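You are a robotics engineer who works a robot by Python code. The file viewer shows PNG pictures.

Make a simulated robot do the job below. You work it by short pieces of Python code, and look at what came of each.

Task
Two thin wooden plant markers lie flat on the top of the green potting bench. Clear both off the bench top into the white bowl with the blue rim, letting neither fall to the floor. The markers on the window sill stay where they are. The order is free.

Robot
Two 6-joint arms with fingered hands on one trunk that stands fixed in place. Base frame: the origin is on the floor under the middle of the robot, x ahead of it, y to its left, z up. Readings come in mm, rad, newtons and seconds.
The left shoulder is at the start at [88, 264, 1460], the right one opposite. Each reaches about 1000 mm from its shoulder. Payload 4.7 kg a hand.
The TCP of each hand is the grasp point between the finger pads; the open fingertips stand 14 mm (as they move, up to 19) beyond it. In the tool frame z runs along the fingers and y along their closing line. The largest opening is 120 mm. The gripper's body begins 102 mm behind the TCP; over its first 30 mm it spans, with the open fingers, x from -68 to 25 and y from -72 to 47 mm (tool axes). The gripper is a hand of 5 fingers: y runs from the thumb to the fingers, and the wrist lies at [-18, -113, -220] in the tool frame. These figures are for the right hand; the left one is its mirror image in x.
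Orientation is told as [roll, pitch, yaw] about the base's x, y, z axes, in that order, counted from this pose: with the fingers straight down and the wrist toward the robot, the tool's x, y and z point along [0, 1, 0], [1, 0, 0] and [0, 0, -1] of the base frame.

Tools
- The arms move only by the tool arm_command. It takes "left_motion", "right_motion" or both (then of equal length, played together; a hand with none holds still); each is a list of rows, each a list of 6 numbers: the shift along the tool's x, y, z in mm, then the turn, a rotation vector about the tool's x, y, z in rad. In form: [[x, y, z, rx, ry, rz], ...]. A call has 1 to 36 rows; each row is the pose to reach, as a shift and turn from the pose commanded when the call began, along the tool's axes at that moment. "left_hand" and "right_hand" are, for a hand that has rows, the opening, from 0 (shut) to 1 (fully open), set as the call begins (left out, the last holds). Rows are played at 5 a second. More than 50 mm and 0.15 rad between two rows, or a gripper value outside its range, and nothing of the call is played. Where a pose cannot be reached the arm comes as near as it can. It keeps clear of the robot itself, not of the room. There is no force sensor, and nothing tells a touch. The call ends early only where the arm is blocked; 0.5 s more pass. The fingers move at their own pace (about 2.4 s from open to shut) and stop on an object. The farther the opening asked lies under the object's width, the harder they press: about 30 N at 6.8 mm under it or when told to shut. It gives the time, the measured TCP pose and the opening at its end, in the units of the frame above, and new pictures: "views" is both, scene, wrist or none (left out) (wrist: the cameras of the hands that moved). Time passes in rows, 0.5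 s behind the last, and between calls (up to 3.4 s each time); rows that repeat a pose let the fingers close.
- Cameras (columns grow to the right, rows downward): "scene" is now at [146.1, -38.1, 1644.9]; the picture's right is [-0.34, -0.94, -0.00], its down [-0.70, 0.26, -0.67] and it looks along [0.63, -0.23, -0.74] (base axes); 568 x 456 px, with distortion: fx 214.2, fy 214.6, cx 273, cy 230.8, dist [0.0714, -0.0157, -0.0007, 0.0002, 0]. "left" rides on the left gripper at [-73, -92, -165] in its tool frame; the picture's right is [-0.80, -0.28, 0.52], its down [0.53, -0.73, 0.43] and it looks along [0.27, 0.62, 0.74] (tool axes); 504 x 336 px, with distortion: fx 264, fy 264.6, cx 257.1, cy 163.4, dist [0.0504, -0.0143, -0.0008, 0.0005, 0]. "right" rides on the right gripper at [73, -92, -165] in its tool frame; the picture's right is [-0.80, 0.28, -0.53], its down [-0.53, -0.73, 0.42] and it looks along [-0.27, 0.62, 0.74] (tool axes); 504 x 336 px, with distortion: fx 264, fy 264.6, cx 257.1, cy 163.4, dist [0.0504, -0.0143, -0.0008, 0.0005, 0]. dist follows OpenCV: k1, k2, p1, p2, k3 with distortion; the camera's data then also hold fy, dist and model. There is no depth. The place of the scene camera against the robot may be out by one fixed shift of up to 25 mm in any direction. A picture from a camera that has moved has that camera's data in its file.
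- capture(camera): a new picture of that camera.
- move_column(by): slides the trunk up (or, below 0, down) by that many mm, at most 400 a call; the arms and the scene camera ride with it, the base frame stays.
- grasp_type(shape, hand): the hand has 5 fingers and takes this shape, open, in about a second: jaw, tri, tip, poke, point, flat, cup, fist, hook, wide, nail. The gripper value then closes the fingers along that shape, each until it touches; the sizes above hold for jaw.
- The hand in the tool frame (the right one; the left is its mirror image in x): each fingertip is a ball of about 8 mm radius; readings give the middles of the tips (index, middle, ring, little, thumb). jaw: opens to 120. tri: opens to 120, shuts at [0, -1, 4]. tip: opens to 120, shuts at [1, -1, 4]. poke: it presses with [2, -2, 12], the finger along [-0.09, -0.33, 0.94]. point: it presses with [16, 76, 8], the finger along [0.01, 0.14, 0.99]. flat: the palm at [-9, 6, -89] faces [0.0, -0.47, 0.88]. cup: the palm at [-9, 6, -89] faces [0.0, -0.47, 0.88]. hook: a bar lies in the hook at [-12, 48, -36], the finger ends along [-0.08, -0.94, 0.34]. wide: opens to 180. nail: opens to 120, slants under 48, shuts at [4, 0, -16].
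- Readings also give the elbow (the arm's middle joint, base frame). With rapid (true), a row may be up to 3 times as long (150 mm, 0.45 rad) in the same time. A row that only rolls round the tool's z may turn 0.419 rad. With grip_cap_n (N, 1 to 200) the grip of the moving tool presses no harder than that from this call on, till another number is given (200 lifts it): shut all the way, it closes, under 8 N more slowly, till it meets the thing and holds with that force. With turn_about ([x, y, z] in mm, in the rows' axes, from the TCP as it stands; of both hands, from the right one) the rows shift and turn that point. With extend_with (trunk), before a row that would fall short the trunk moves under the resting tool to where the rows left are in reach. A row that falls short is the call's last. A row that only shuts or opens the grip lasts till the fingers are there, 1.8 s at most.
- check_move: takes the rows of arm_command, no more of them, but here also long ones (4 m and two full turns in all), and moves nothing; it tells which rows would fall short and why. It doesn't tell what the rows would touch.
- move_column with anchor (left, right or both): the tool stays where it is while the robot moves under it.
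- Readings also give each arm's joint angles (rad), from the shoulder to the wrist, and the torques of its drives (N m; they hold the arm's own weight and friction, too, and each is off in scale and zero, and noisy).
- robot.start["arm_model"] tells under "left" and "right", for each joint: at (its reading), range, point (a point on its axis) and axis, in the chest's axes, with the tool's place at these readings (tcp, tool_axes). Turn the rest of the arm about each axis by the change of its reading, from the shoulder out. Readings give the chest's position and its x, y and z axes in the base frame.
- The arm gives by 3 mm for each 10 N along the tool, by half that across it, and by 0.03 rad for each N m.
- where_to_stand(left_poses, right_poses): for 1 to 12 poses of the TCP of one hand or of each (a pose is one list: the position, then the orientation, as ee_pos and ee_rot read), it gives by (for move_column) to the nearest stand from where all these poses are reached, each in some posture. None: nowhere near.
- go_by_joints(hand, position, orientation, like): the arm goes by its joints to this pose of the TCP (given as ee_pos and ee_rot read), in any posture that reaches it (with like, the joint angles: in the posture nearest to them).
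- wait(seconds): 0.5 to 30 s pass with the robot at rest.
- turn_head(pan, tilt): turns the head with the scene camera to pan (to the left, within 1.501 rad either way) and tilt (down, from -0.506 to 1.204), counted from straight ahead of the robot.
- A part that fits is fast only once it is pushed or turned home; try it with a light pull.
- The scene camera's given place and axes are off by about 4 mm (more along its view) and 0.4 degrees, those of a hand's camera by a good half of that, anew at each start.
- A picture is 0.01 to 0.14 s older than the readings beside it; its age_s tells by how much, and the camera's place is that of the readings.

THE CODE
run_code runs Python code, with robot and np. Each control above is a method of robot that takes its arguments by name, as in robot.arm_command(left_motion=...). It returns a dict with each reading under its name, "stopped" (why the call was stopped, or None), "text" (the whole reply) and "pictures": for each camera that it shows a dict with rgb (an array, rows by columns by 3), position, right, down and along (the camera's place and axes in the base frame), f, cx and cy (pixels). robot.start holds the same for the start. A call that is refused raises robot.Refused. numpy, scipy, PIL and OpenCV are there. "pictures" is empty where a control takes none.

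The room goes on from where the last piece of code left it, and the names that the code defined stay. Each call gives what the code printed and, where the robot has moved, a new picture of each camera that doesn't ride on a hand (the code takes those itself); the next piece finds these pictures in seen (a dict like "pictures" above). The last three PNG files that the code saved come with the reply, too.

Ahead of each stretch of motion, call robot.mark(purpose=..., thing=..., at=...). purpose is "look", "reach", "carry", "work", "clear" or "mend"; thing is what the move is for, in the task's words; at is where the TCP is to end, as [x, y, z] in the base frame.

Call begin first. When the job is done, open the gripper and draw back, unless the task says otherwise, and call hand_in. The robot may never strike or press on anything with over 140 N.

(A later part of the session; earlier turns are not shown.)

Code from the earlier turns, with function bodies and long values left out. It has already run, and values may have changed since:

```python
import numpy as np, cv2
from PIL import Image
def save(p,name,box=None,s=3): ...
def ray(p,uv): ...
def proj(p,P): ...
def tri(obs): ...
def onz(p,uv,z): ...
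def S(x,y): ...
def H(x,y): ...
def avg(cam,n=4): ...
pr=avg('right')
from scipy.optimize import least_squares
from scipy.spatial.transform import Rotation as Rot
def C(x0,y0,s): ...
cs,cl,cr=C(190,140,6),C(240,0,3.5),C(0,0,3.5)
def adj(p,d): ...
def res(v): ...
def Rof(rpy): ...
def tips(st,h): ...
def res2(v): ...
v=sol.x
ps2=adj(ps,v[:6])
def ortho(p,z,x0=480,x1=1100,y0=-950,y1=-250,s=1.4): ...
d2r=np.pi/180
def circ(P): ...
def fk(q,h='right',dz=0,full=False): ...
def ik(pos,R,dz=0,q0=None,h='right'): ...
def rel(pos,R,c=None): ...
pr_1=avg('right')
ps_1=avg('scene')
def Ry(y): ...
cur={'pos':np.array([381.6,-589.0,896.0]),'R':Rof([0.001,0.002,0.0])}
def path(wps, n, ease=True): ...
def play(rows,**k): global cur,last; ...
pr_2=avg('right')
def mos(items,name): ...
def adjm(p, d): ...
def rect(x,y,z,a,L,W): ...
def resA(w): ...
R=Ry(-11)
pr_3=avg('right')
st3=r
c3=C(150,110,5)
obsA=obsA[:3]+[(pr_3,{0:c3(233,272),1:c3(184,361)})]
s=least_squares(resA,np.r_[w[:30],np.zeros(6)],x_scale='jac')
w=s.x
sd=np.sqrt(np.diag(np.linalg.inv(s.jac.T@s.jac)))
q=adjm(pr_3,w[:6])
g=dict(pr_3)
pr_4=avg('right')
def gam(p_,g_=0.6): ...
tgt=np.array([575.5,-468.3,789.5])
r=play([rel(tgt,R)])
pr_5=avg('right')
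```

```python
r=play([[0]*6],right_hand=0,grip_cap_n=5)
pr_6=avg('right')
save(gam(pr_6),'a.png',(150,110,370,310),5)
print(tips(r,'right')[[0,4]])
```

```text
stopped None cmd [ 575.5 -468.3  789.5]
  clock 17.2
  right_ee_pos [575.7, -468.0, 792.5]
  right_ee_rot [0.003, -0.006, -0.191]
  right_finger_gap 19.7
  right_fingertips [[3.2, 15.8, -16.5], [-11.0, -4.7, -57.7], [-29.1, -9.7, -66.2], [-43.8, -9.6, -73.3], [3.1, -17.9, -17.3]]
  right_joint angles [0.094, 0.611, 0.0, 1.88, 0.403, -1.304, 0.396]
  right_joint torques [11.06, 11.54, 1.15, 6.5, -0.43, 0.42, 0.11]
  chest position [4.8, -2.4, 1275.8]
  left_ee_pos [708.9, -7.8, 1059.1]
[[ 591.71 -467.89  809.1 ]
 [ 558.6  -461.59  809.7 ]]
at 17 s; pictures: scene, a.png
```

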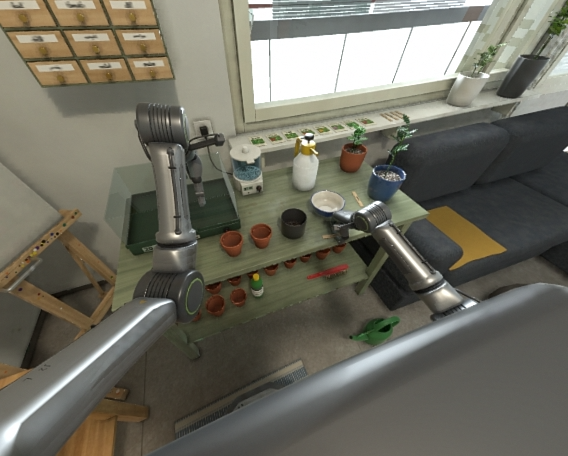

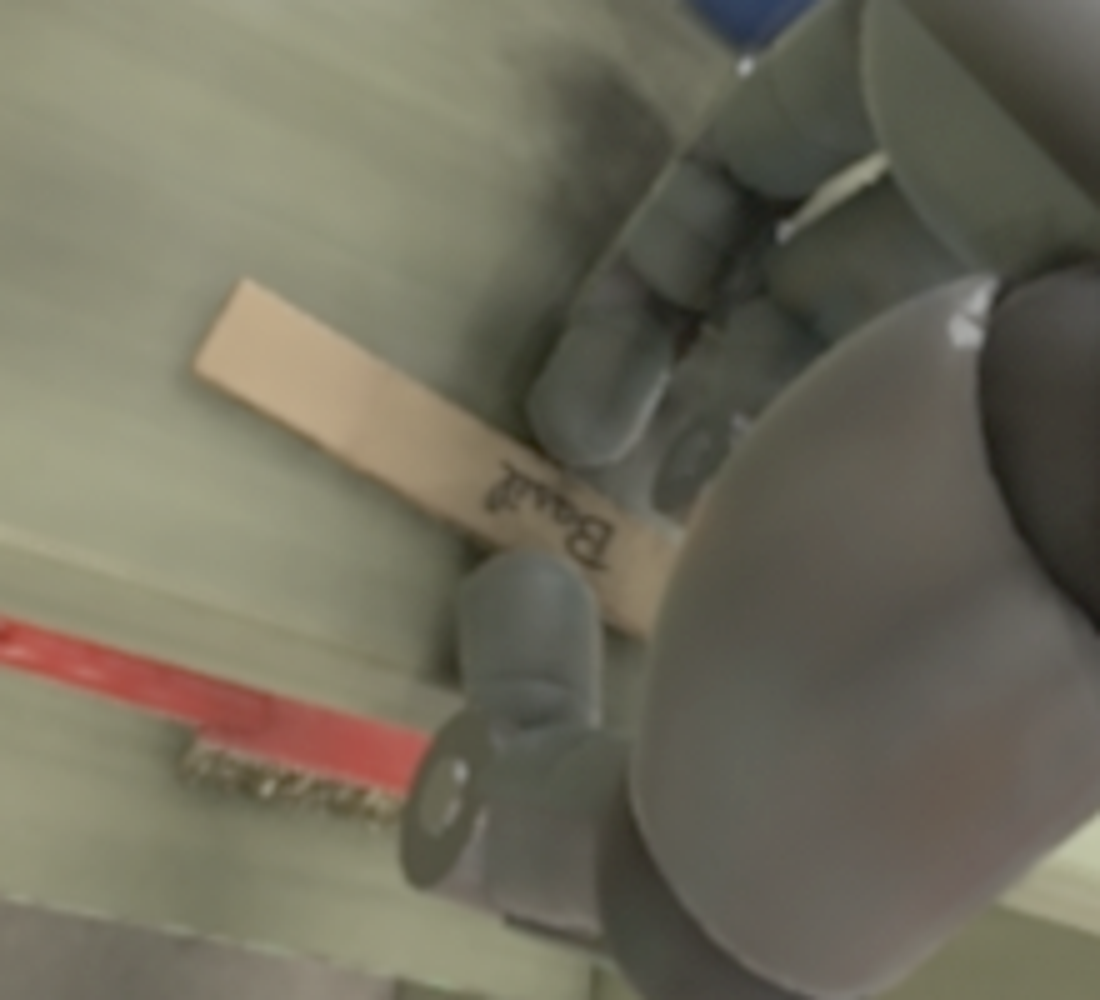

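```python
robot.mark(purpose='carry',thing='first plant marker to the white bowl with the blue rim',at=[718,-500,835])
r=play([[0,0,0,0,0,0]]+[[0,0,-z,0,0,0] for z in(4,12,20,28)])
pr_7=avg('right');ps_7=avg('scene');st7=r
save(gam(pr_7),'a.png',(150,110,370,310),5);save(ps_7,'b.png',(290,170,390,260),9)
```

```text
stopped None cmd [ 575.5 -468.3  817.5]
  clock 18.7
  right_ee_pos [574.5, -467.8, 816.7]
  right_ee_rot [0.001, -0.001, -0.191]
  right_finger_gap 9.8
  right_fingertips [[3.6, 13.5, -14.4], [-11.0, -3.5, -67.2], [-29.5, -8.3, -73.6], [-43.1, -8.1, -80.4], [2.9, -15.8, -16.6]]
  right_joint angles [0.112, 0.649, 0.0, 1.927, 0.433, -1.361, 0.428]
  right_joint torques [14.23, 13.81, 1.27, 7.75, -0.55, 1.0, 0.21]
  chest position [5.1, -2.8, 1275.8]
  left_ee_pos [709.1, -7.8, 1059.1]
at 19 s; pictures: scene, a.png, b.png
```

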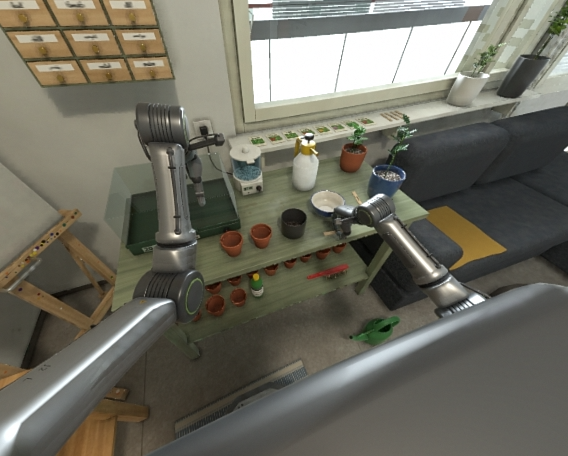

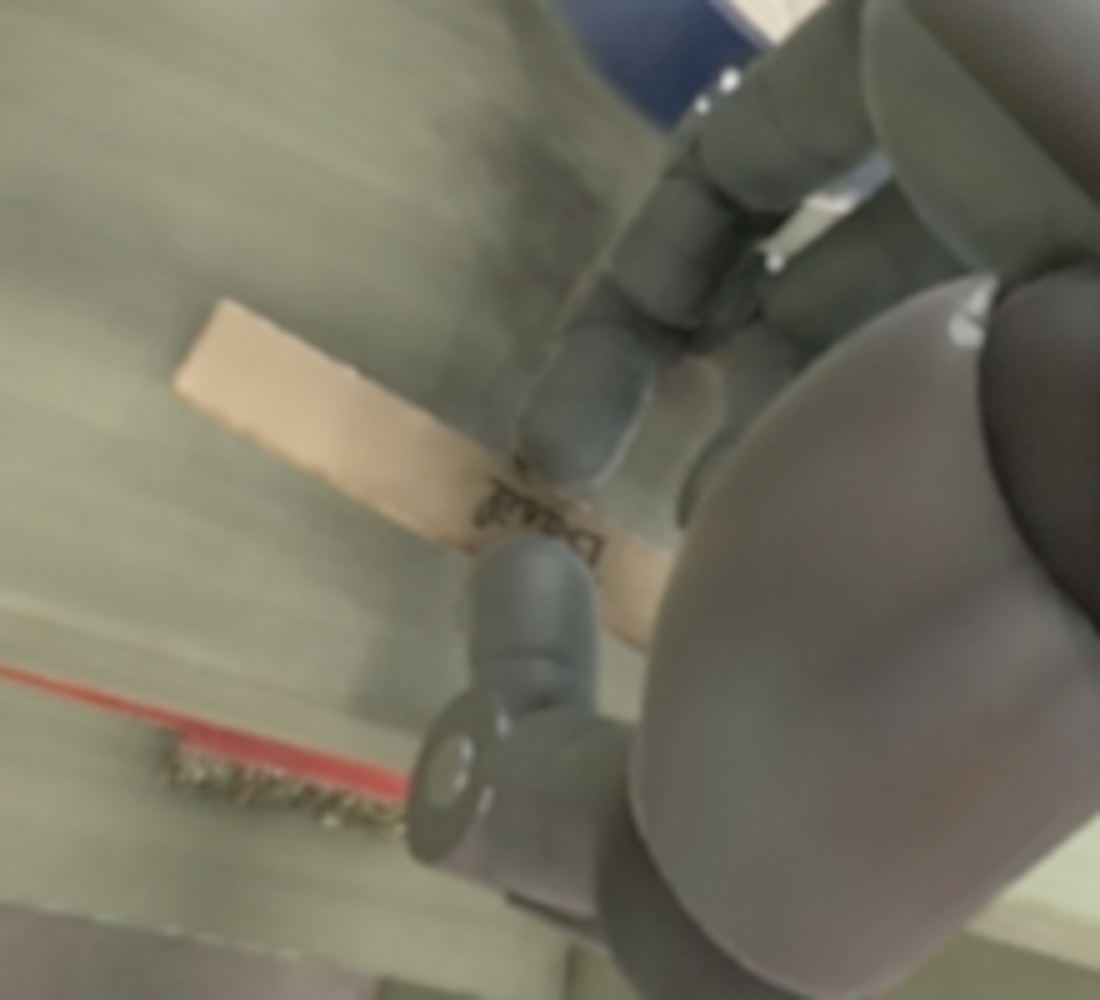

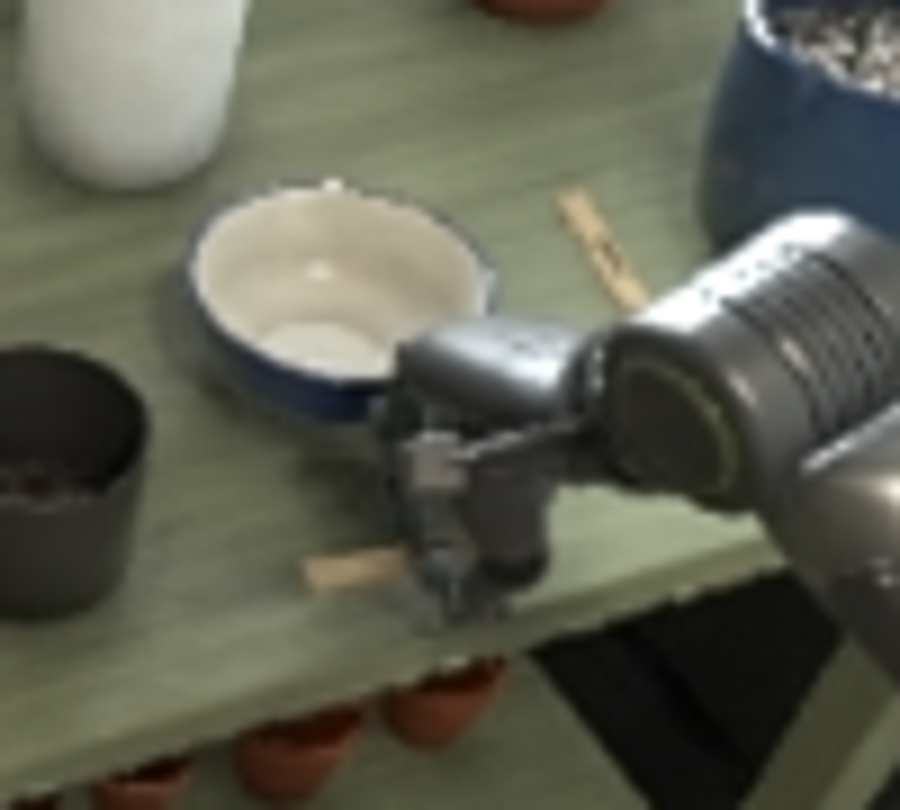

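```python
def drawc(p_,c,rad,im,s,box,col=(255,0,0)):
    t=np.linspace(0,2*np.pi,60)
    U=proj(p_,np.c_[c[0]+rad*np.cos(t),c[1]+rad*np.sin(t),np.full(60,c[2])])
    for u in U: cv2.circle(im,tuple(np.round((u-box[:2]+.5)*s-.5).astype(int)),1,col,-1)
def big(p_,box,s): 
    im=Image.fromarray(p_['rgb']).crop(box);return np.array(im.resize((im.width*s,im.height*s),Image.BICUBIC))
q0,q1,q2=[adjm(x,w[:6]) for x in(pr,pr_1,pr_2)]
# inner white outline of the rim from the pictures
def white_contour(p_,seed):
    im=cv2.resize(p_['rgb'],None,fx=4,fy=4,interpolation=cv2.INTER_CUBIC).astype(int)
    m=((im[...,0]>135)&(im[...,0]-im[...,1]>-4)&(im[...,0]-im[...,2]>3)).astype(np.uint8)
    m=cv2.morphologyEx(m,cv2.MORPH_OPEN,np.ones((7,7)))
    n,l=cv2.connectedComponents(m);k=l[int(seed[1]*4),int(seed[0]*4)]
    c=max(cv2.findContours((l==k).astype(np.uint8),0,1)[0],key=len)[:,0]
    return (c[::6]+.5)/4-.5
U0=white_contour(pr,(210,75));U1=white_contour(pr_1,(255,15));U2=white_contour(pr_2,(275,80))
U1=U1[(U1[:,1]>2)&(U1[:,1]>(U1[:,0]-270))];U2=U2[(U2[:,0]<275)|((U2[:,1]<85)&(U2[:,0]<325))]
def rb(x):
    return np.concatenate([[np.linalg.norm(onz(q,u,x[2])[:2]-x[:2])-x[3] for u in U] for q,U in((q0,U0),(q1,U1),(q2,U2))])
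s=least_squares(rb,[718,-497,860,68],loss='cauchy',f_scale=1.5);bw=s.x;print(bw,np.median(abs(s.fun)))
ims=[]
for q,box in((q0,(165,45,255,135)),(q1,(205,0,295,90)),(q2,(230,45,335,160))):
    im=big(q,box,4);drawc(q,bw[:3],bw[3],im,4,np.array(box));ims.append(cv2.copyMakeBorder(im,0,460-im.shape[0],0,0,0))
Image.fromarray(np.hstack(ims)).save('a.png')
save(pr_1,'b.png',(295,45,455,130),7)
save(ps_1,'c.png',(345,105,425,215),9)
```

```text
[ 717.49 -497.05  861.62   68.15] 1.1682857120145655
at 19 s; pictures: a.png, b.png, c.png
```

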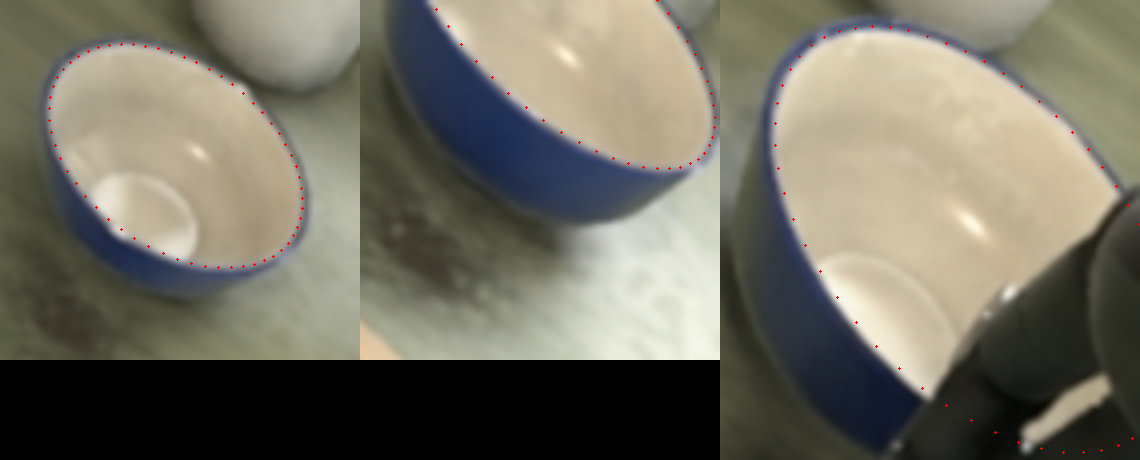

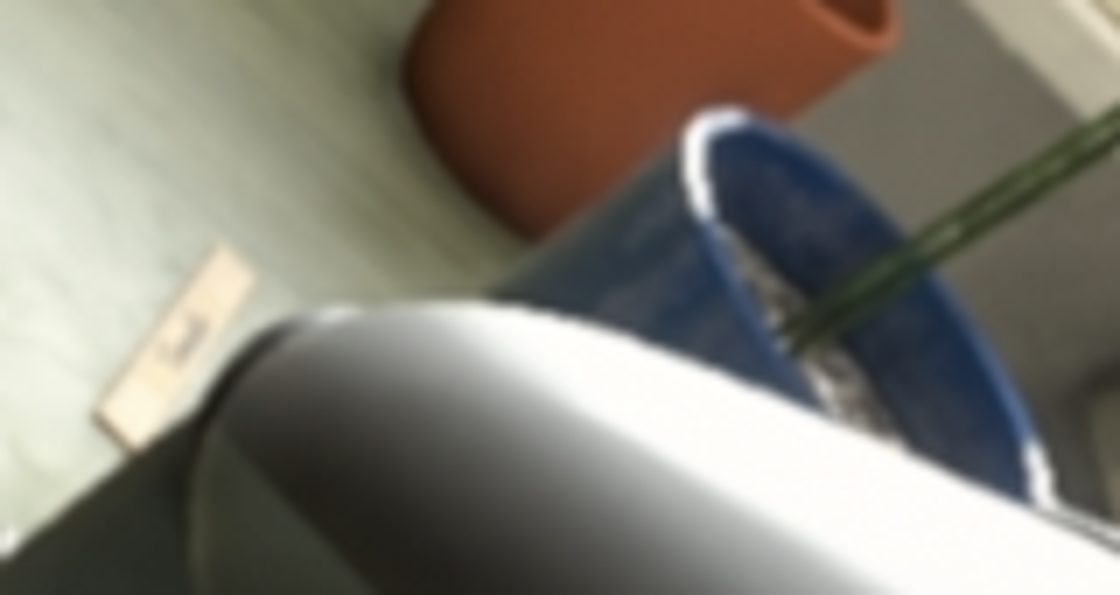

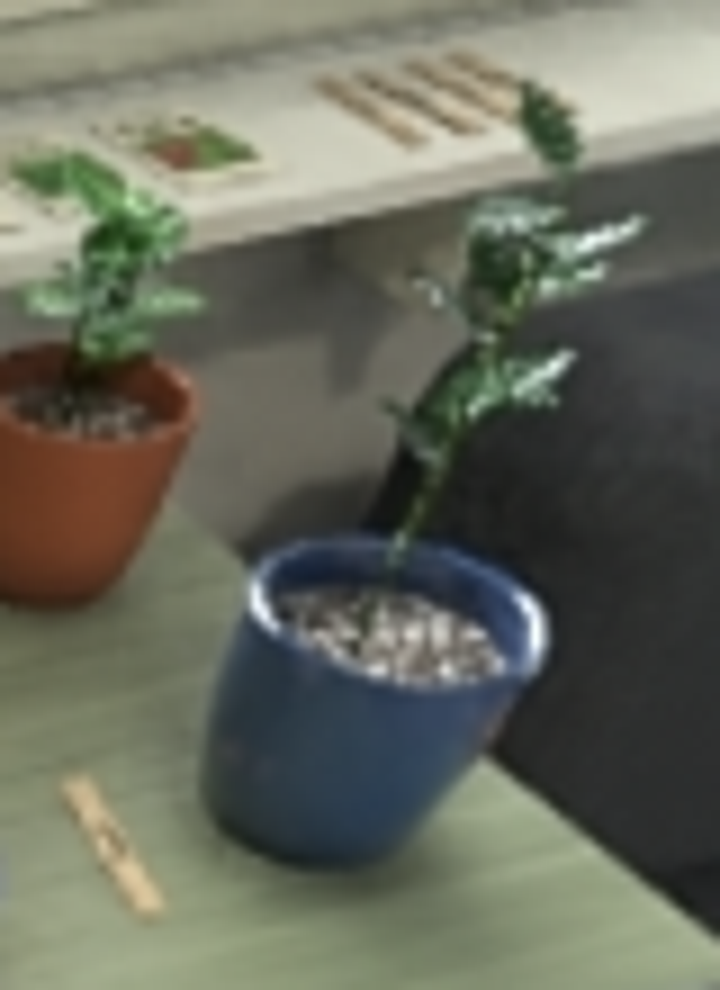

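```python
rows=path([([588,-471,862],Ry(-14)),([650,-486,885],Ry(-30)),([711,-499,874],Ry(-44)),([716.5,-500,855],Ry(-45)),([716.5,-500,835],Ry(-45))],15)
ck=robot.check_move(right_motion=rows)['text'];print(ck)
if 'every row is in reach' in ck:
    r=play(rows)
    pr_8=avg('right');ps_8=avg('scene');st8=r
    save(gam(pr_8,.8),'a.png',s=2);save(ps_8,'b.png',(280,140,400,250),8)
```

```text
every row is in reach
right fingertips at the last pose, as now bent (base frame): [[727.0, -505.0, 851.0], [704.0, -504.0, 903.0], [688.0, -515.0, 910.0], [679.0, -524.0, 917.0], [706.0, -486.0, 853.0]]
stopped None cmd [ 716.5 -500.   835. ]
  clock 22.1
  right_ee_pos [714.1, -499.5, 834.1]
  right_ee_rot [-0.003, 0.0, -0.782]
  right_finger_gap 10.3
  right_fingertips [[3.6, 11.7, -15.0], [-11.1, -3.2, -68.0], [-30.2, -6.4, -75.7], [-43.9, -7.3, -81.7], [2.2, -16.4, -16.1]]
  right_joint angles [0.487, 0.49, 0.0, 1.484, 0.017, -1.518, 0.805]
  right_joint torques [22.07, 11.83, 1.19, 8.19, -1.12, 0.84, 0.25]
  chest position [5.9, -2.6, 1275.3]
  left_ee_pos [709.0, -7.9, 1059.1]
at 22 s; pictures: scene, a.png, b.png
```

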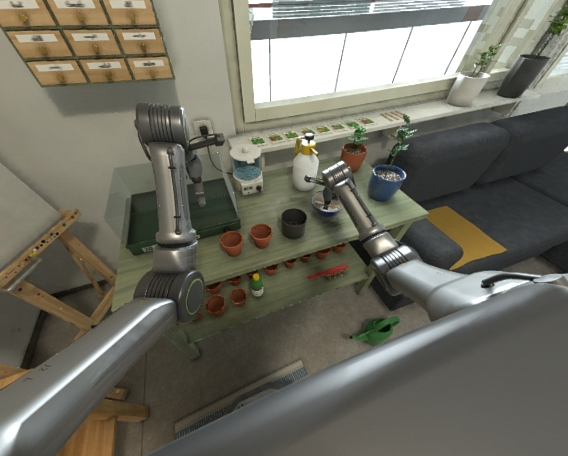

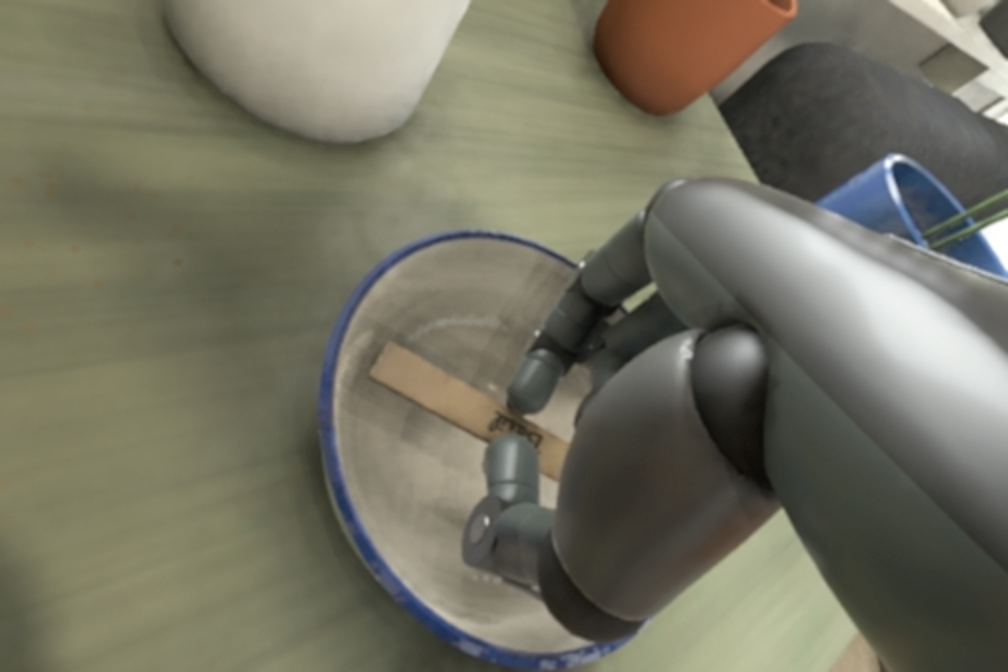

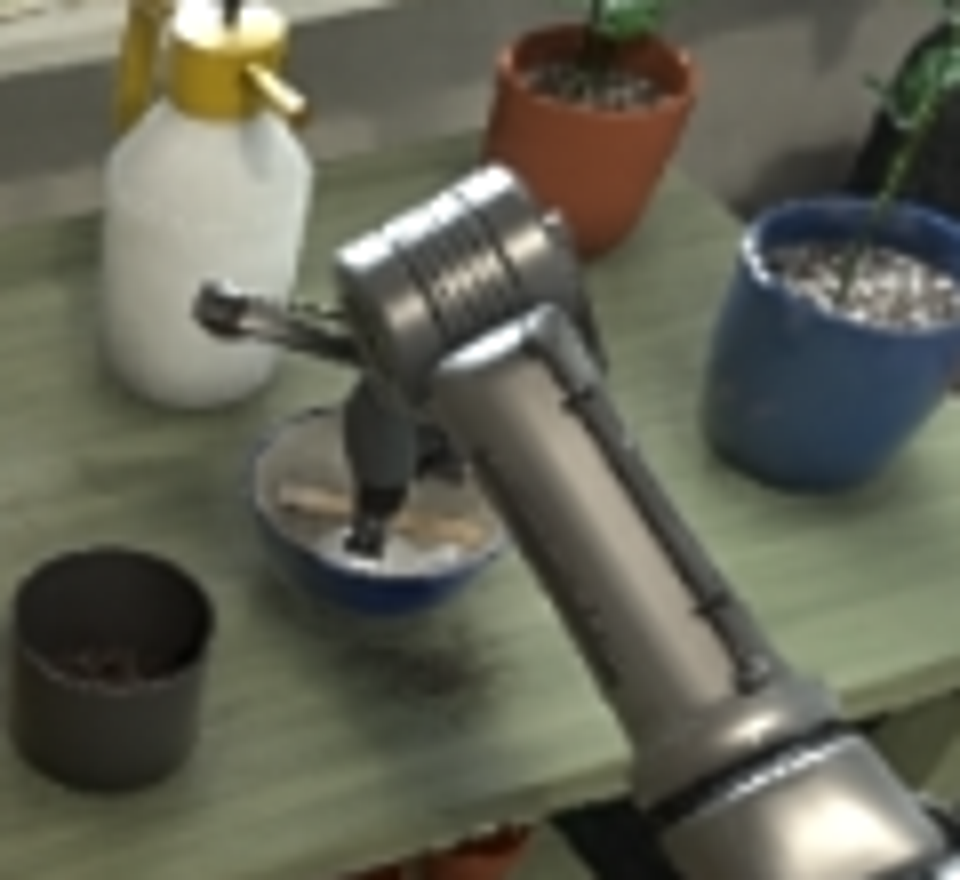

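```python
q8=adjm(pr_8,w[:6])
save(pr_8,'a.png',(395,60,504,150),10)
save(gam(pr_3,.6),'b.png',(240,70,420,250),6)
cb=C(295,45,7)
for nm,u in(('far-left',(218,240)),('far-right',(256,272)),('near-left',(94,412))): print(nm,onz(q1,cb(*u),804.5))
ps_1c=adj(ps_1,v[:6])
cc=C(345,105,9)
print('scene B',onz(ps_1c,cc(72,778),804.5),onz(ps_1c,cc(155,912),804.5))
print('scene A',proj(ps_1c,rect(*w[6:12])))
save(ps_1,'c.png',(300,180,372,250),14)
```

```text
far-left [ 791.12 -681.08  804.5 ]
far-right [ 790.97 -696.28  804.5 ]
near-left [ 684.13 -657.    804.5 ]
scene B [ 792.5  -690.19  804.5 ] [ 685.89 -667.09  804.5 ]
scene A [[321.22 235.36]
 [322.48 238.41]
 [349.25 235.1 ]
 [347.67 232.12]]
at 22 s; pictures: a.png, b.png, c.png
```

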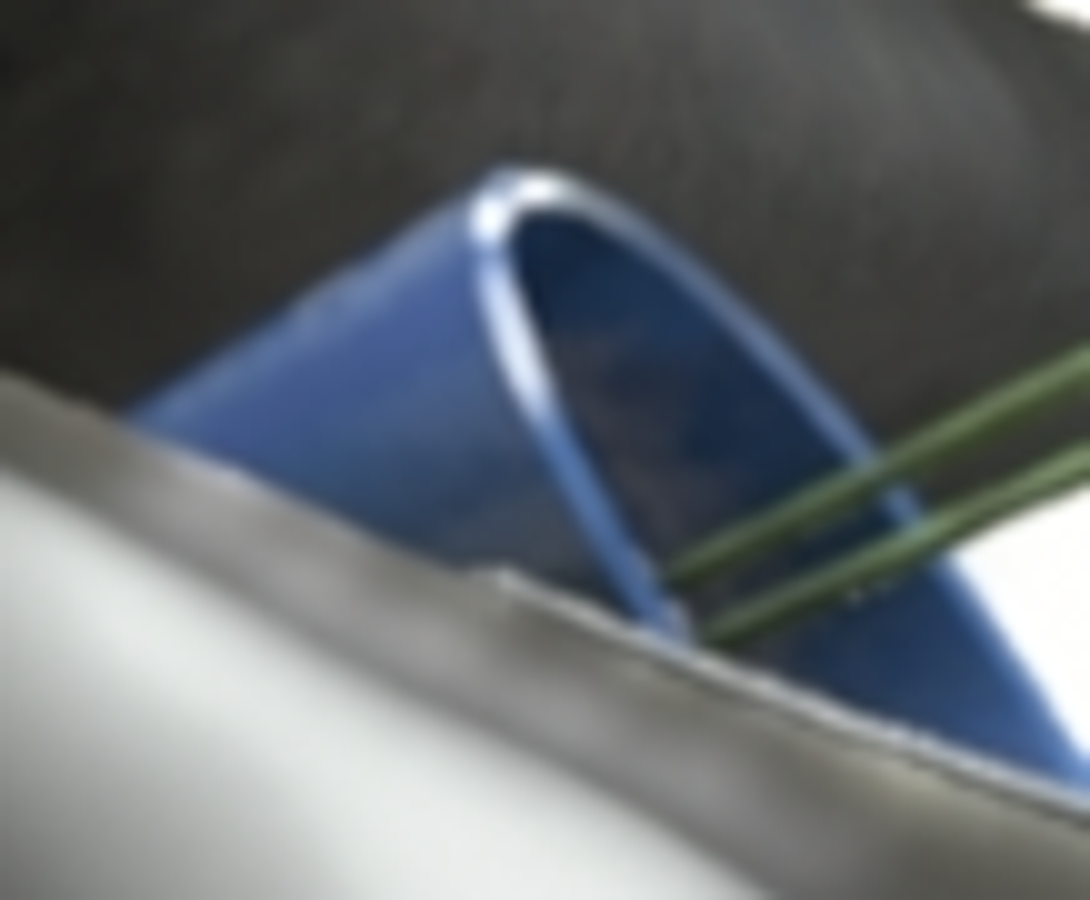

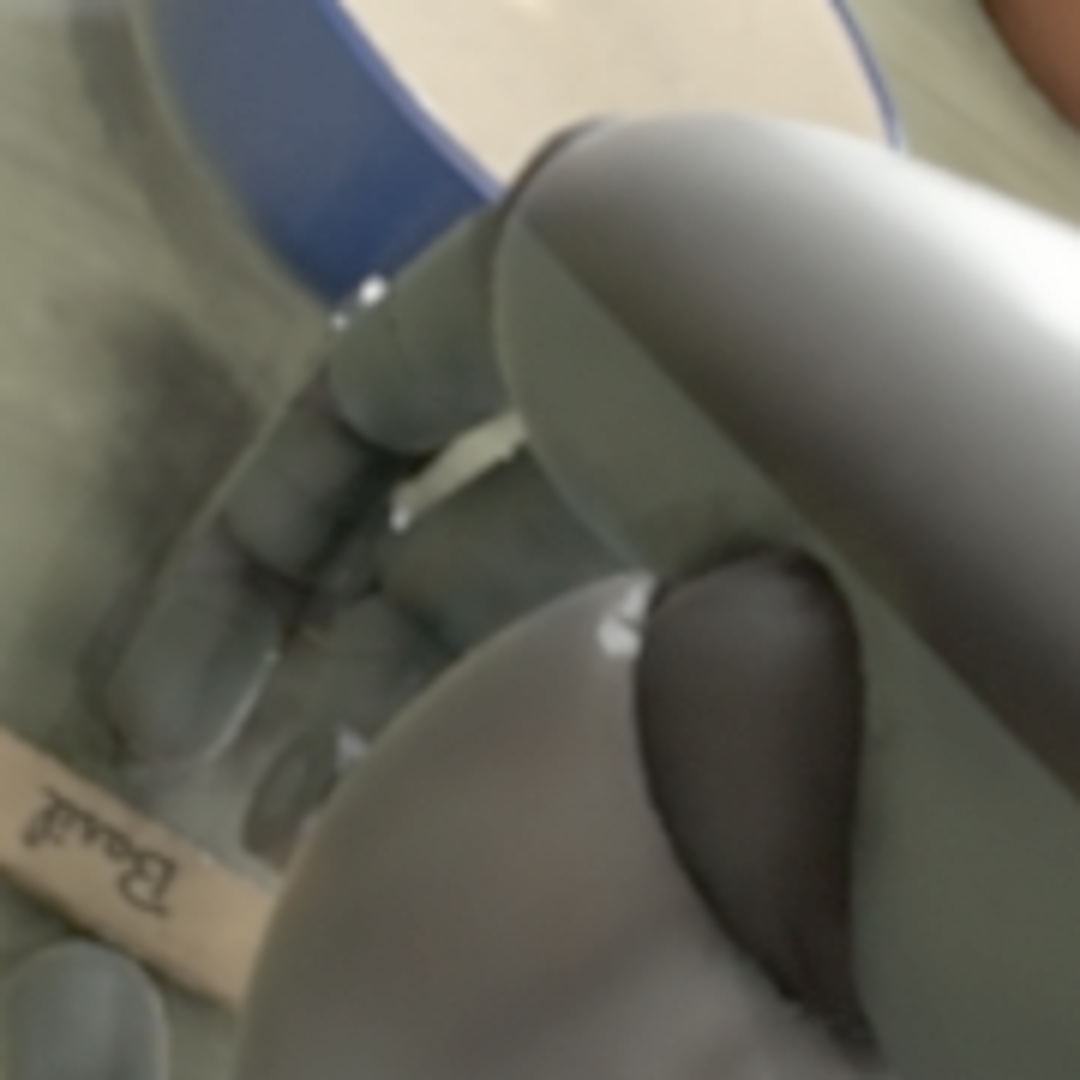

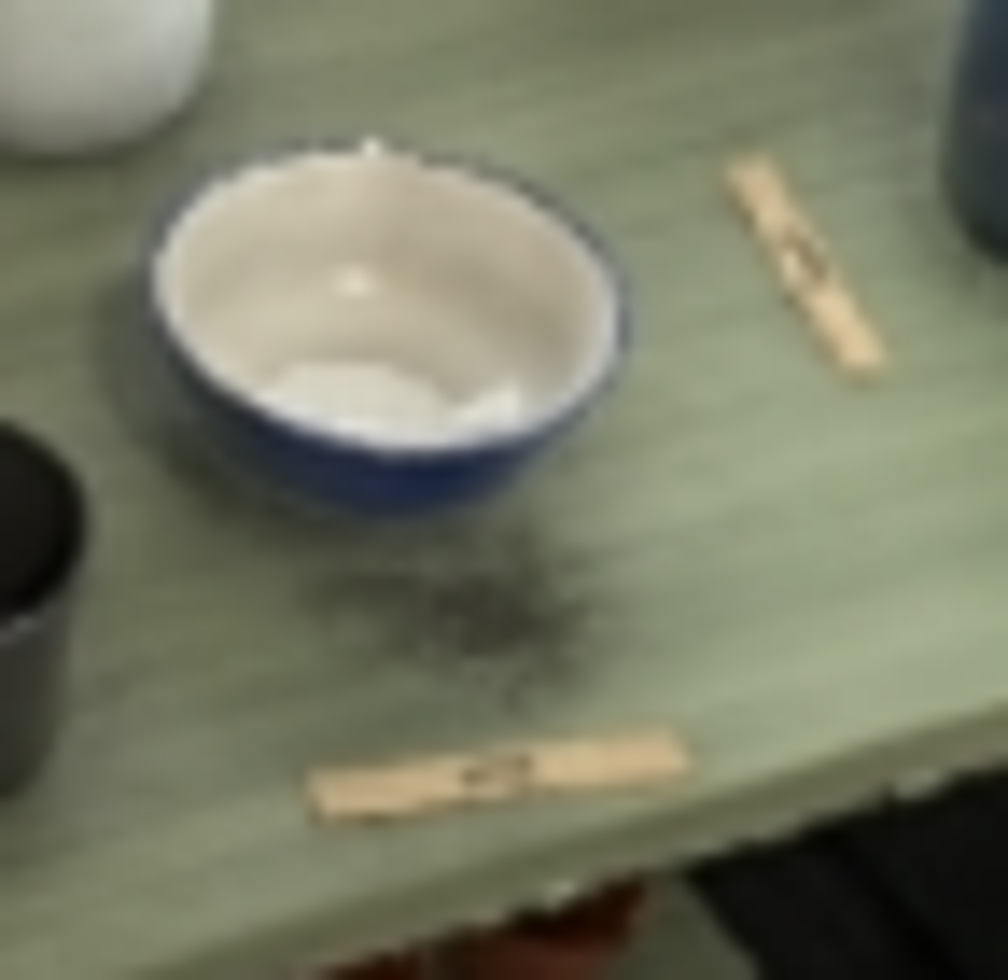

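```python
ca=C(395,60,10)
rimobs=[(q8,[ca(*u) for u in[(488,230),(495,290),(535,400),(590,500),(660,610),(515,188),(560,188),(650,250),(760,350),(860,455),(960,590),(1050,725)]]),
(q1,[cb(*u) for u in[(693,150),(700,200),(735,275),(790,365),(720,120),(780,125),(860,185),(950,295),(1020,420),(1043,490)]]),
(ps_1c,[cc(*u) for u in[(257,595),(280,557),(340,543),(430,548),(500,580),(538,630),(520,672),(450,688),(370,680),(295,645)]])]
tt=np.linspace(0,2*np.pi,720)
def rp(x):
    P=np.c_[x[0]+x[3]*np.cos(tt),x[1]+x[3]*np.sin(tt),np.full(720,x[2])];o=[]
    for q,U in rimobs:
        V=proj(q,P)
        for u in U:
            d=np.linalg.norm(V-u,axis=1);i=d.argmin();t=V[(i+1)%719]-V[i-1];t/=np.linalg.norm(t);e=u-V[i];o.append(e[0]*t[1]-e[1]*t[0])
    return np.array(o)
s=least_squares(rp,[728,-787,923,63]);pot=s.x;print('pot rim midline',pot,np.round(s.fun,1))
# hand camera in the tool frame
R3=Rof(st3['right_ee_rot']);P3=np.array(st3['right_ee_pos']);q3=adjm(pr_3,w[:6])
def intool(uv,x):
    o,d=ray(q3,uv);o=R3.T@(o-P3);d=R3.T@d;return o+d*(x-o[0])/d[0]
cf=C(240,70,6)
for nm,u in(('tip',(185,700)),('DIP',(262,560)),('PIP',(385,385)),('prox',(480,310)),('MCP?',(600,225))):
    print(nm,[intool(cf(*u),x) for x in(3,6,9,12)])
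# plant leaves
print('top leaf',tri([(q0,C(230,0,4)(822,250)),(ps_1c,cc(530,85))]))
print('leaf left',tri([(q0,C(230,0,4)(680,265)),(ps_1c,cc(470,212))]),tri([(q0,C(230,0,4)(635,325)),(ps_1c,cc(418,275))]))
save(pr_1,'a.png',(400,0,504,110),9)
save(ps_1,'b.png',(395,195,495,280),11)
```

```text
pot rim midline [ 729.75 -787.39  921.75   61.76] [-0.4 -0.3 -0.1  0.4  0.8  0.1  0.   0.7  0.6  0.1  0.3  0.1 -0.5 -0.3
  0.3  0.3  0.6 -0.7 -0.8 -0.3 -0.  -0.3 -0.   0.   0.3 -0.2 -0.   0.1
 -0.5 -0.3 -0.3 -0. ]
tip [array([  3.  ,  22.56, -14.74]), array([  6.  ,  17.7 , -21.17]), array([  9.  ,  12.84, -27.59]), array([ 12.  ,   7.98, -34.01])]
DIP [array([  3.  ,  41.45, -24.21]), array([  6.  ,  35.8 , -30.23]), array([  9.  ,  30.14, -36.26]), array([ 12.  ,  24.48, -42.28])]
PIP [array([  3.  ,  61.09, -43.47]), array([  6.  ,  54.6 , -48.68]), array([  9.  ,  48.11, -53.89]), array([ 12.  ,  41.63, -59.1 ])]
prox [array([  3.  ,  61.43, -60.86]), array([  6.  ,  54.93, -65.33]), array([  9.  ,  48.43, -69.81]), array([ 12.  ,  41.93, -74.28])]
MCP? [array([  3.  ,  59.78, -80.1 ]), array([  6.  ,  53.35, -83.76]), array([  9.  ,  46.91, -87.42]), array([ 12.  ,  40.48, -91.09])]
top leaf (array([ 783.49, -790.72, 1132.47]), [0.0, 0.0])
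leaf left (array([ 736.08, -733.56, 1109.11]), [1.3, 1.3]) (array([ 771.38, -760.59, 1067.22]), [0.6, 0.6])
at 22 s; pictures: a.png, b.png
```

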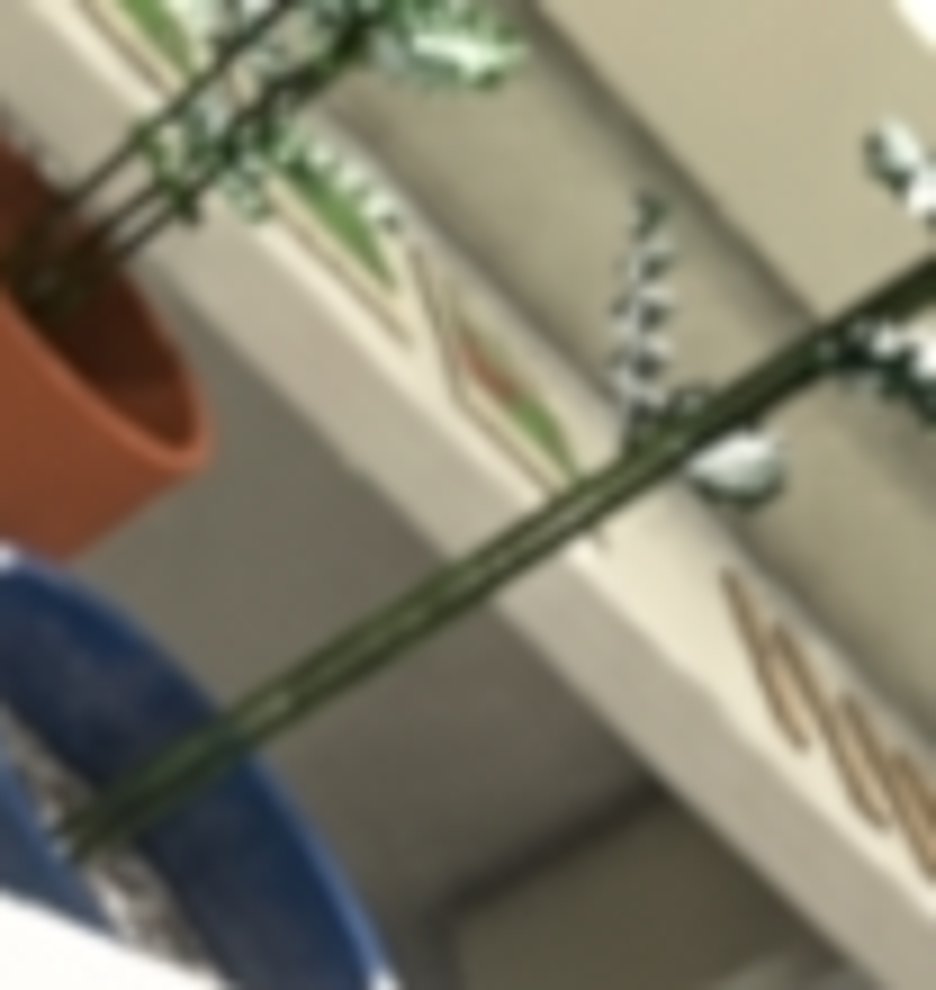

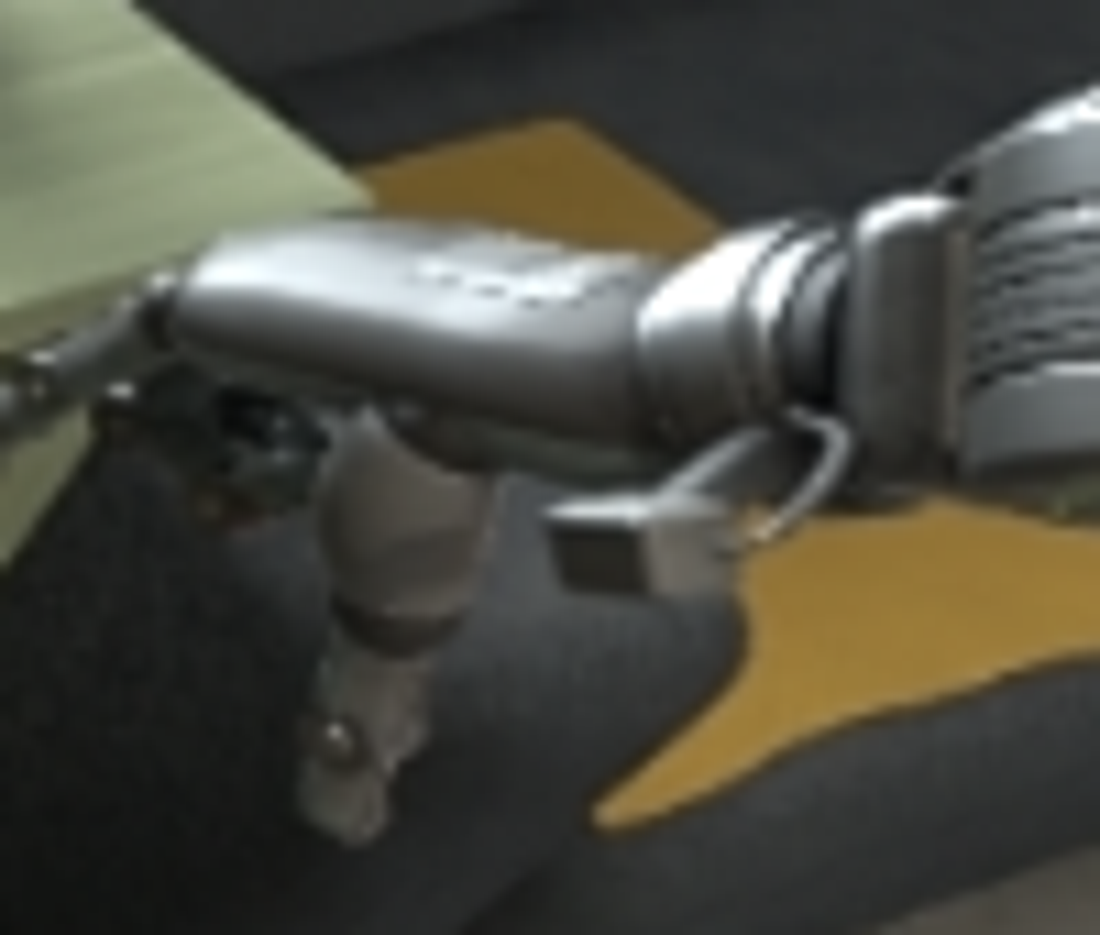

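```python
robot.mark(purpose='clear',thing='first plant marker, let go in the bowl',at=[716,-500,835])
r=play([[0]*6],right_hand=0.235)
pr_9=avg('right');ps_9=avg('scene');st9=r
save(gam(pr_9,.8),'a.png',(140,90,370,336),4);save(ps_9,'b.png',(295,175,365,235),12)
ps_8c=adj(ps_8,v[:6])
print('nozzle',tri([(ps2,cs(724,298)),(ps_8c,C(280,140,8)(297,107))]))
for nm,u in(('thumb IP',(240,305)),): pass
```

```text
stopped None cmd [ 716.5 -500.   835. ]
  clock 23.7
  right_ee_pos [714.2, -499.7, 834.3]
  right_ee_rot [-0.002, -0.001, -0.782]
  right_finger_gap 27.7
  right_fingertips [[2.6, 22.6, -15.0], [-10.3, -4.8, -57.3], [-28.1, -6.7, -67.9], [-43.4, -10.2, -75.0], [3.2, -22.6, -16.4]]
  right_joint angles [0.485, 0.49, 0.0, 1.484, 0.017, -1.517, 0.806]
  right_joint torques [22.53, 11.9, 1.27, 8.49, -1.05, 0.78, 0.17]
  chest position [5.9, -2.6, 1275.3]
  left_ee_pos [709.1, -7.9, 1059.1]
nozzle (array([ 845.  , -486.64, 1012.22]), [0.2, 0.2])
at 24 s; pictures: scene, a.png, b.png
```

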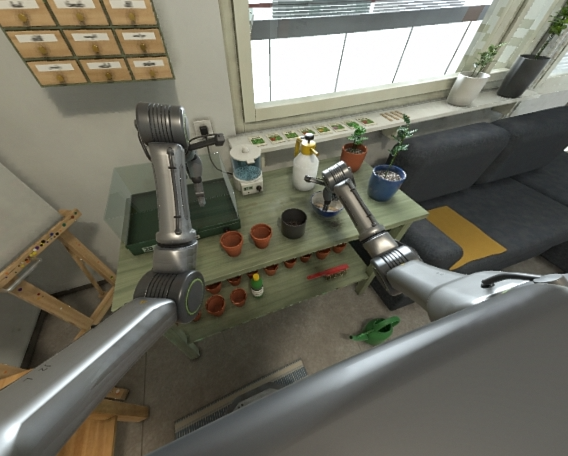

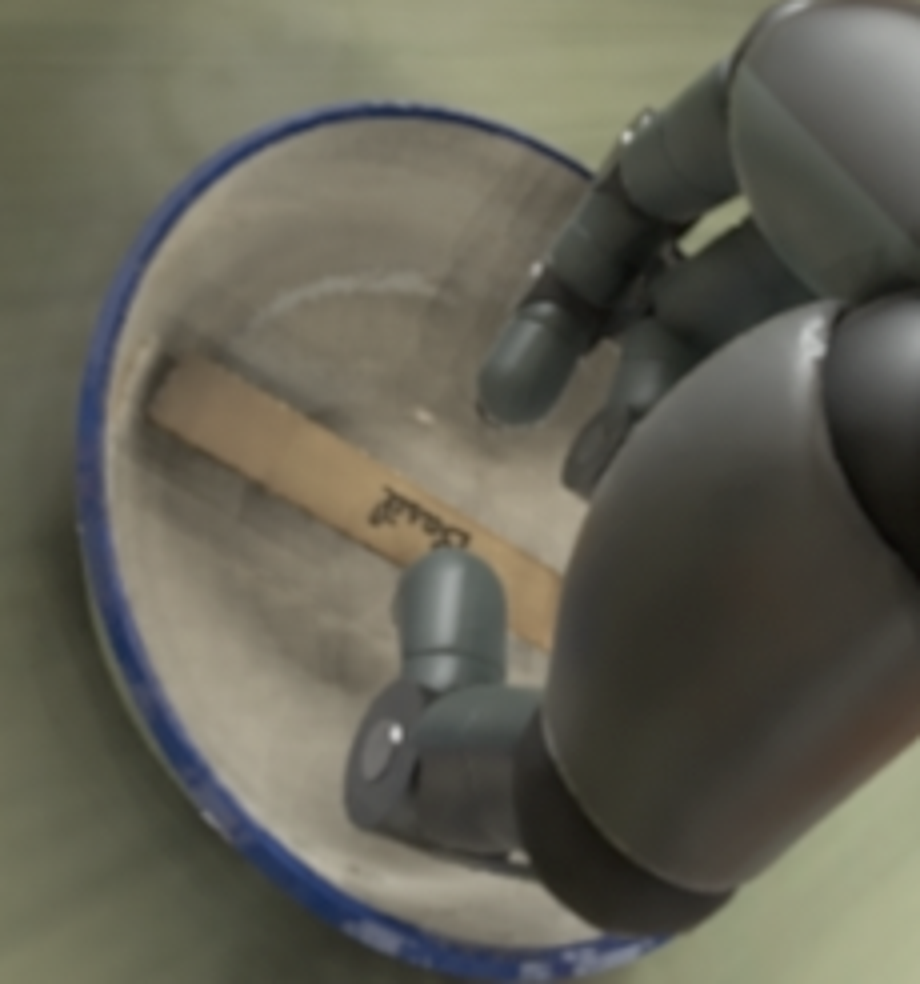

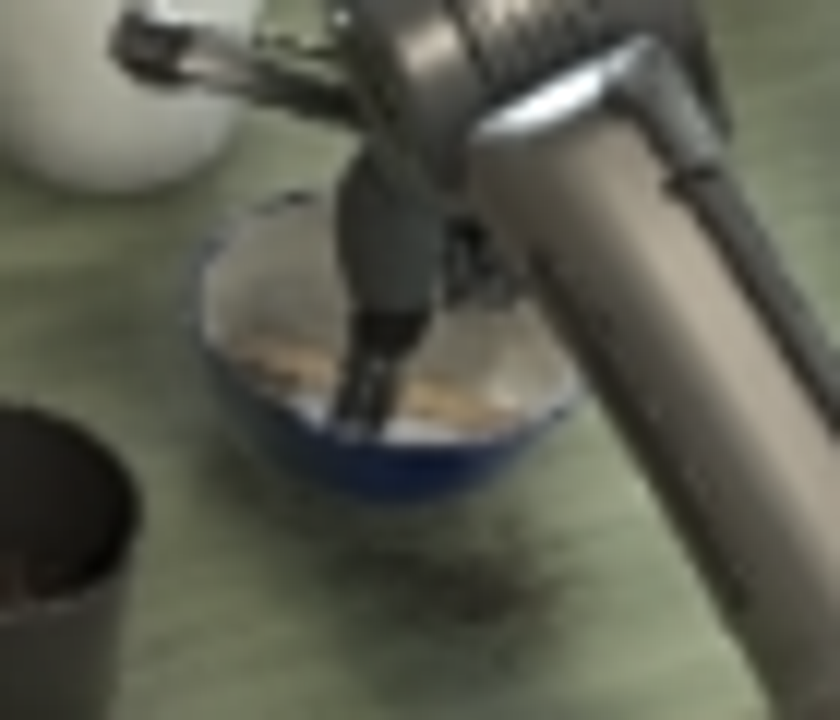

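```python
def RL(y,lean): return Ry(y)@Rot.from_rotvec([0,lean*d2r,0]).as_matrix()
tB=np.array([.975,-.221,0]);nB=np.array([.221,.975,0]);RB=RL(-104,5)
M=np.array([737,-677,809.3])-36*tB
G=M-RB@np.array([3.3,-.4,-15.5]);print(G)
hov=G-16*tB+10*nB+[0,0,38]
rows=path([([716,-503,868],Ry(-48)),([708,-548,885],RL(-67,1.5)),([693,-620,870],RL(-95,4)),(hov,RB)],16)
ck=robot.check_move(right_motion=rows+[rel(G-[0,0,3],RB)])['text'];print(ck)
q=np.array(last['right_joint angles'])
for rw in rows+[rel(G-[0,0,3],RB)]:
    P_=cur['pos']+cur['R']@rw[:3];R_=cur['R']@Rot.from_rotvec(rw[3:]).as_matrix()
    q,e=ik(P_+[-3,2,0],R_,-180,q);print(P_.round(),q,round(e,1),(P_+R_@[73,-92,-165]).round())
```

```text
[ 699.92 -668.96  793.57]
every row is in reach
right fingertips at the last pose, as now bent (base frame): [[695.0, -691.0, 807.0], [685.0, -660.0, 848.0], [667.0, -653.0, 857.0], [653.0, -646.0, 863.0], [706.0, -646.0, 808.0]]
[ 716. -500.  847.] [ 0.51  0.5   0.    1.48  0.02 -1.55  0.81] 0.0 [ 704. -384. 1012.]
[ 716. -502.  861.] [ 0.52  0.51  0.    1.5   0.02 -1.59  0.83] 0.0 [ 707. -385. 1026.]
[ 716. -504.  870.] [ 0.53  0.51  0.    1.51  0.01 -1.62  0.85] 0.0 [ 710. -387. 1035.]
[ 715. -511.  876.] [ 0.54  0.52  0.    1.5  -0.   -1.65  0.9 ] 0.0 [ 715. -394. 1041.]
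[ 713. -522.  881.] [ 0.55  0.53  0.    1.49 -0.02 -1.68  0.96] 0.0 [ 722. -406. 1047.]
[ 710. -536.  884.] [ 0.56  0.54  0.    1.47 -0.03 -1.71  1.04] 0.0 [ 729. -422. 1050.]
[ 708. -550.  885.] [ 0.57  0.56  0.    1.44 -0.05 -1.74  1.11] 0.0 [ 736. -439. 1052.]
[ 705. -563.  884.] [ 0.58  0.57  0.    1.4  -0.07 -1.76  1.18] 0.0 [ 743. -456. 1052.]
[ 702. -576.  882.] [ 0.59  0.57  0.    1.36 -0.08 -1.78  1.26] 0.0 [ 749. -474. 1050.]
[ 699. -590.  879.] [ 0.61  0.58  0.    1.32 -0.09 -1.79  1.33] 0.0 [ 754. -492. 1048.]
[ 697. -603.  876.] [ 0.62  0.59  0.    1.28 -0.1  -1.8   1.4 ] 0.0 [ 758. -510. 1045.]
[ 694. -615.  872.] [ 0.63  0.6   0.    1.23 -0.1  -1.8   1.46] 0.0 [ 761. -527. 1041.]
[ 692. -628.  865.] [ 0.63  0.61  0.    1.18 -0.1  -1.79  1.51] 0.0 [ 763. -544. 1035.]
[ 689. -639.  852.] [ 0.64  0.61  0.    1.12 -0.11 -1.76  1.56] 0.0 [ 764. -559. 1023.]
[ 688. -649.  840.] [ 0.64  0.61  0.    1.07 -0.11 -1.73  1.6 ] 0.0 [ 765. -572. 1011.]
[ 687. -656.  832.] [ 0.65  0.61  0.    1.03 -0.11 -1.71  1.63] 0.0 [ 765. -581. 1002.]
[ 700. -669.  791.] [ 0.7   0.58  0.    0.8  -0.14 -1.53  1.65] 0.0 [ 779. -594.  961.]
at 24 s; pictures: scene
```

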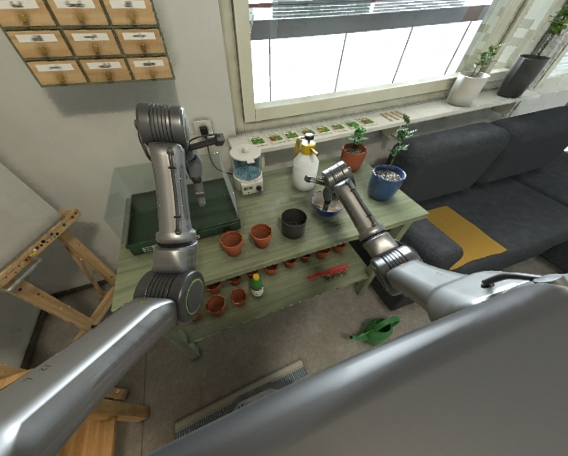

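```python
robot.mark(purpose='reach',thing='second plant marker, beside the blue pot',at=[700,-669,793])
r=play(rows)
pr_10=avg('right');ps_10=avg('scene');st10=r
save(gam(pr_10,.8),'a.png',s=2);save(ps_10,'b.png',(300,135,420,245),8)
```

```text
stopped None cmd [ 686.53 -655.68  831.57]
  clock 27.4
  right_ee_pos [685.4, -657.4, 833.0]
  right_ee_rot [0.087, 0.005, -1.816]
  right_finger_gap 27.7
  right_fingertips [[2.6, 22.6, -15.0], [-10.3, -4.8, -57.3], [-29.1, -7.4, -66.3], [-42.7, -10.2, -72.6], [3.2, -22.6, -16.4]]
  right_joint angles [0.634, 0.618, 0.0, 1.052, -0.098, -1.719, 1.628]
  right_joint torques [24.27, 16.17, 1.27, 8.08, -1.53, 0.09, 0.18]
  chest position [5.8, -4.0, 1276.8]
  left_ee_pos [709.1, -7.9, 1059.1]
at 27 s; pictures: scene, a.png, b.png
```

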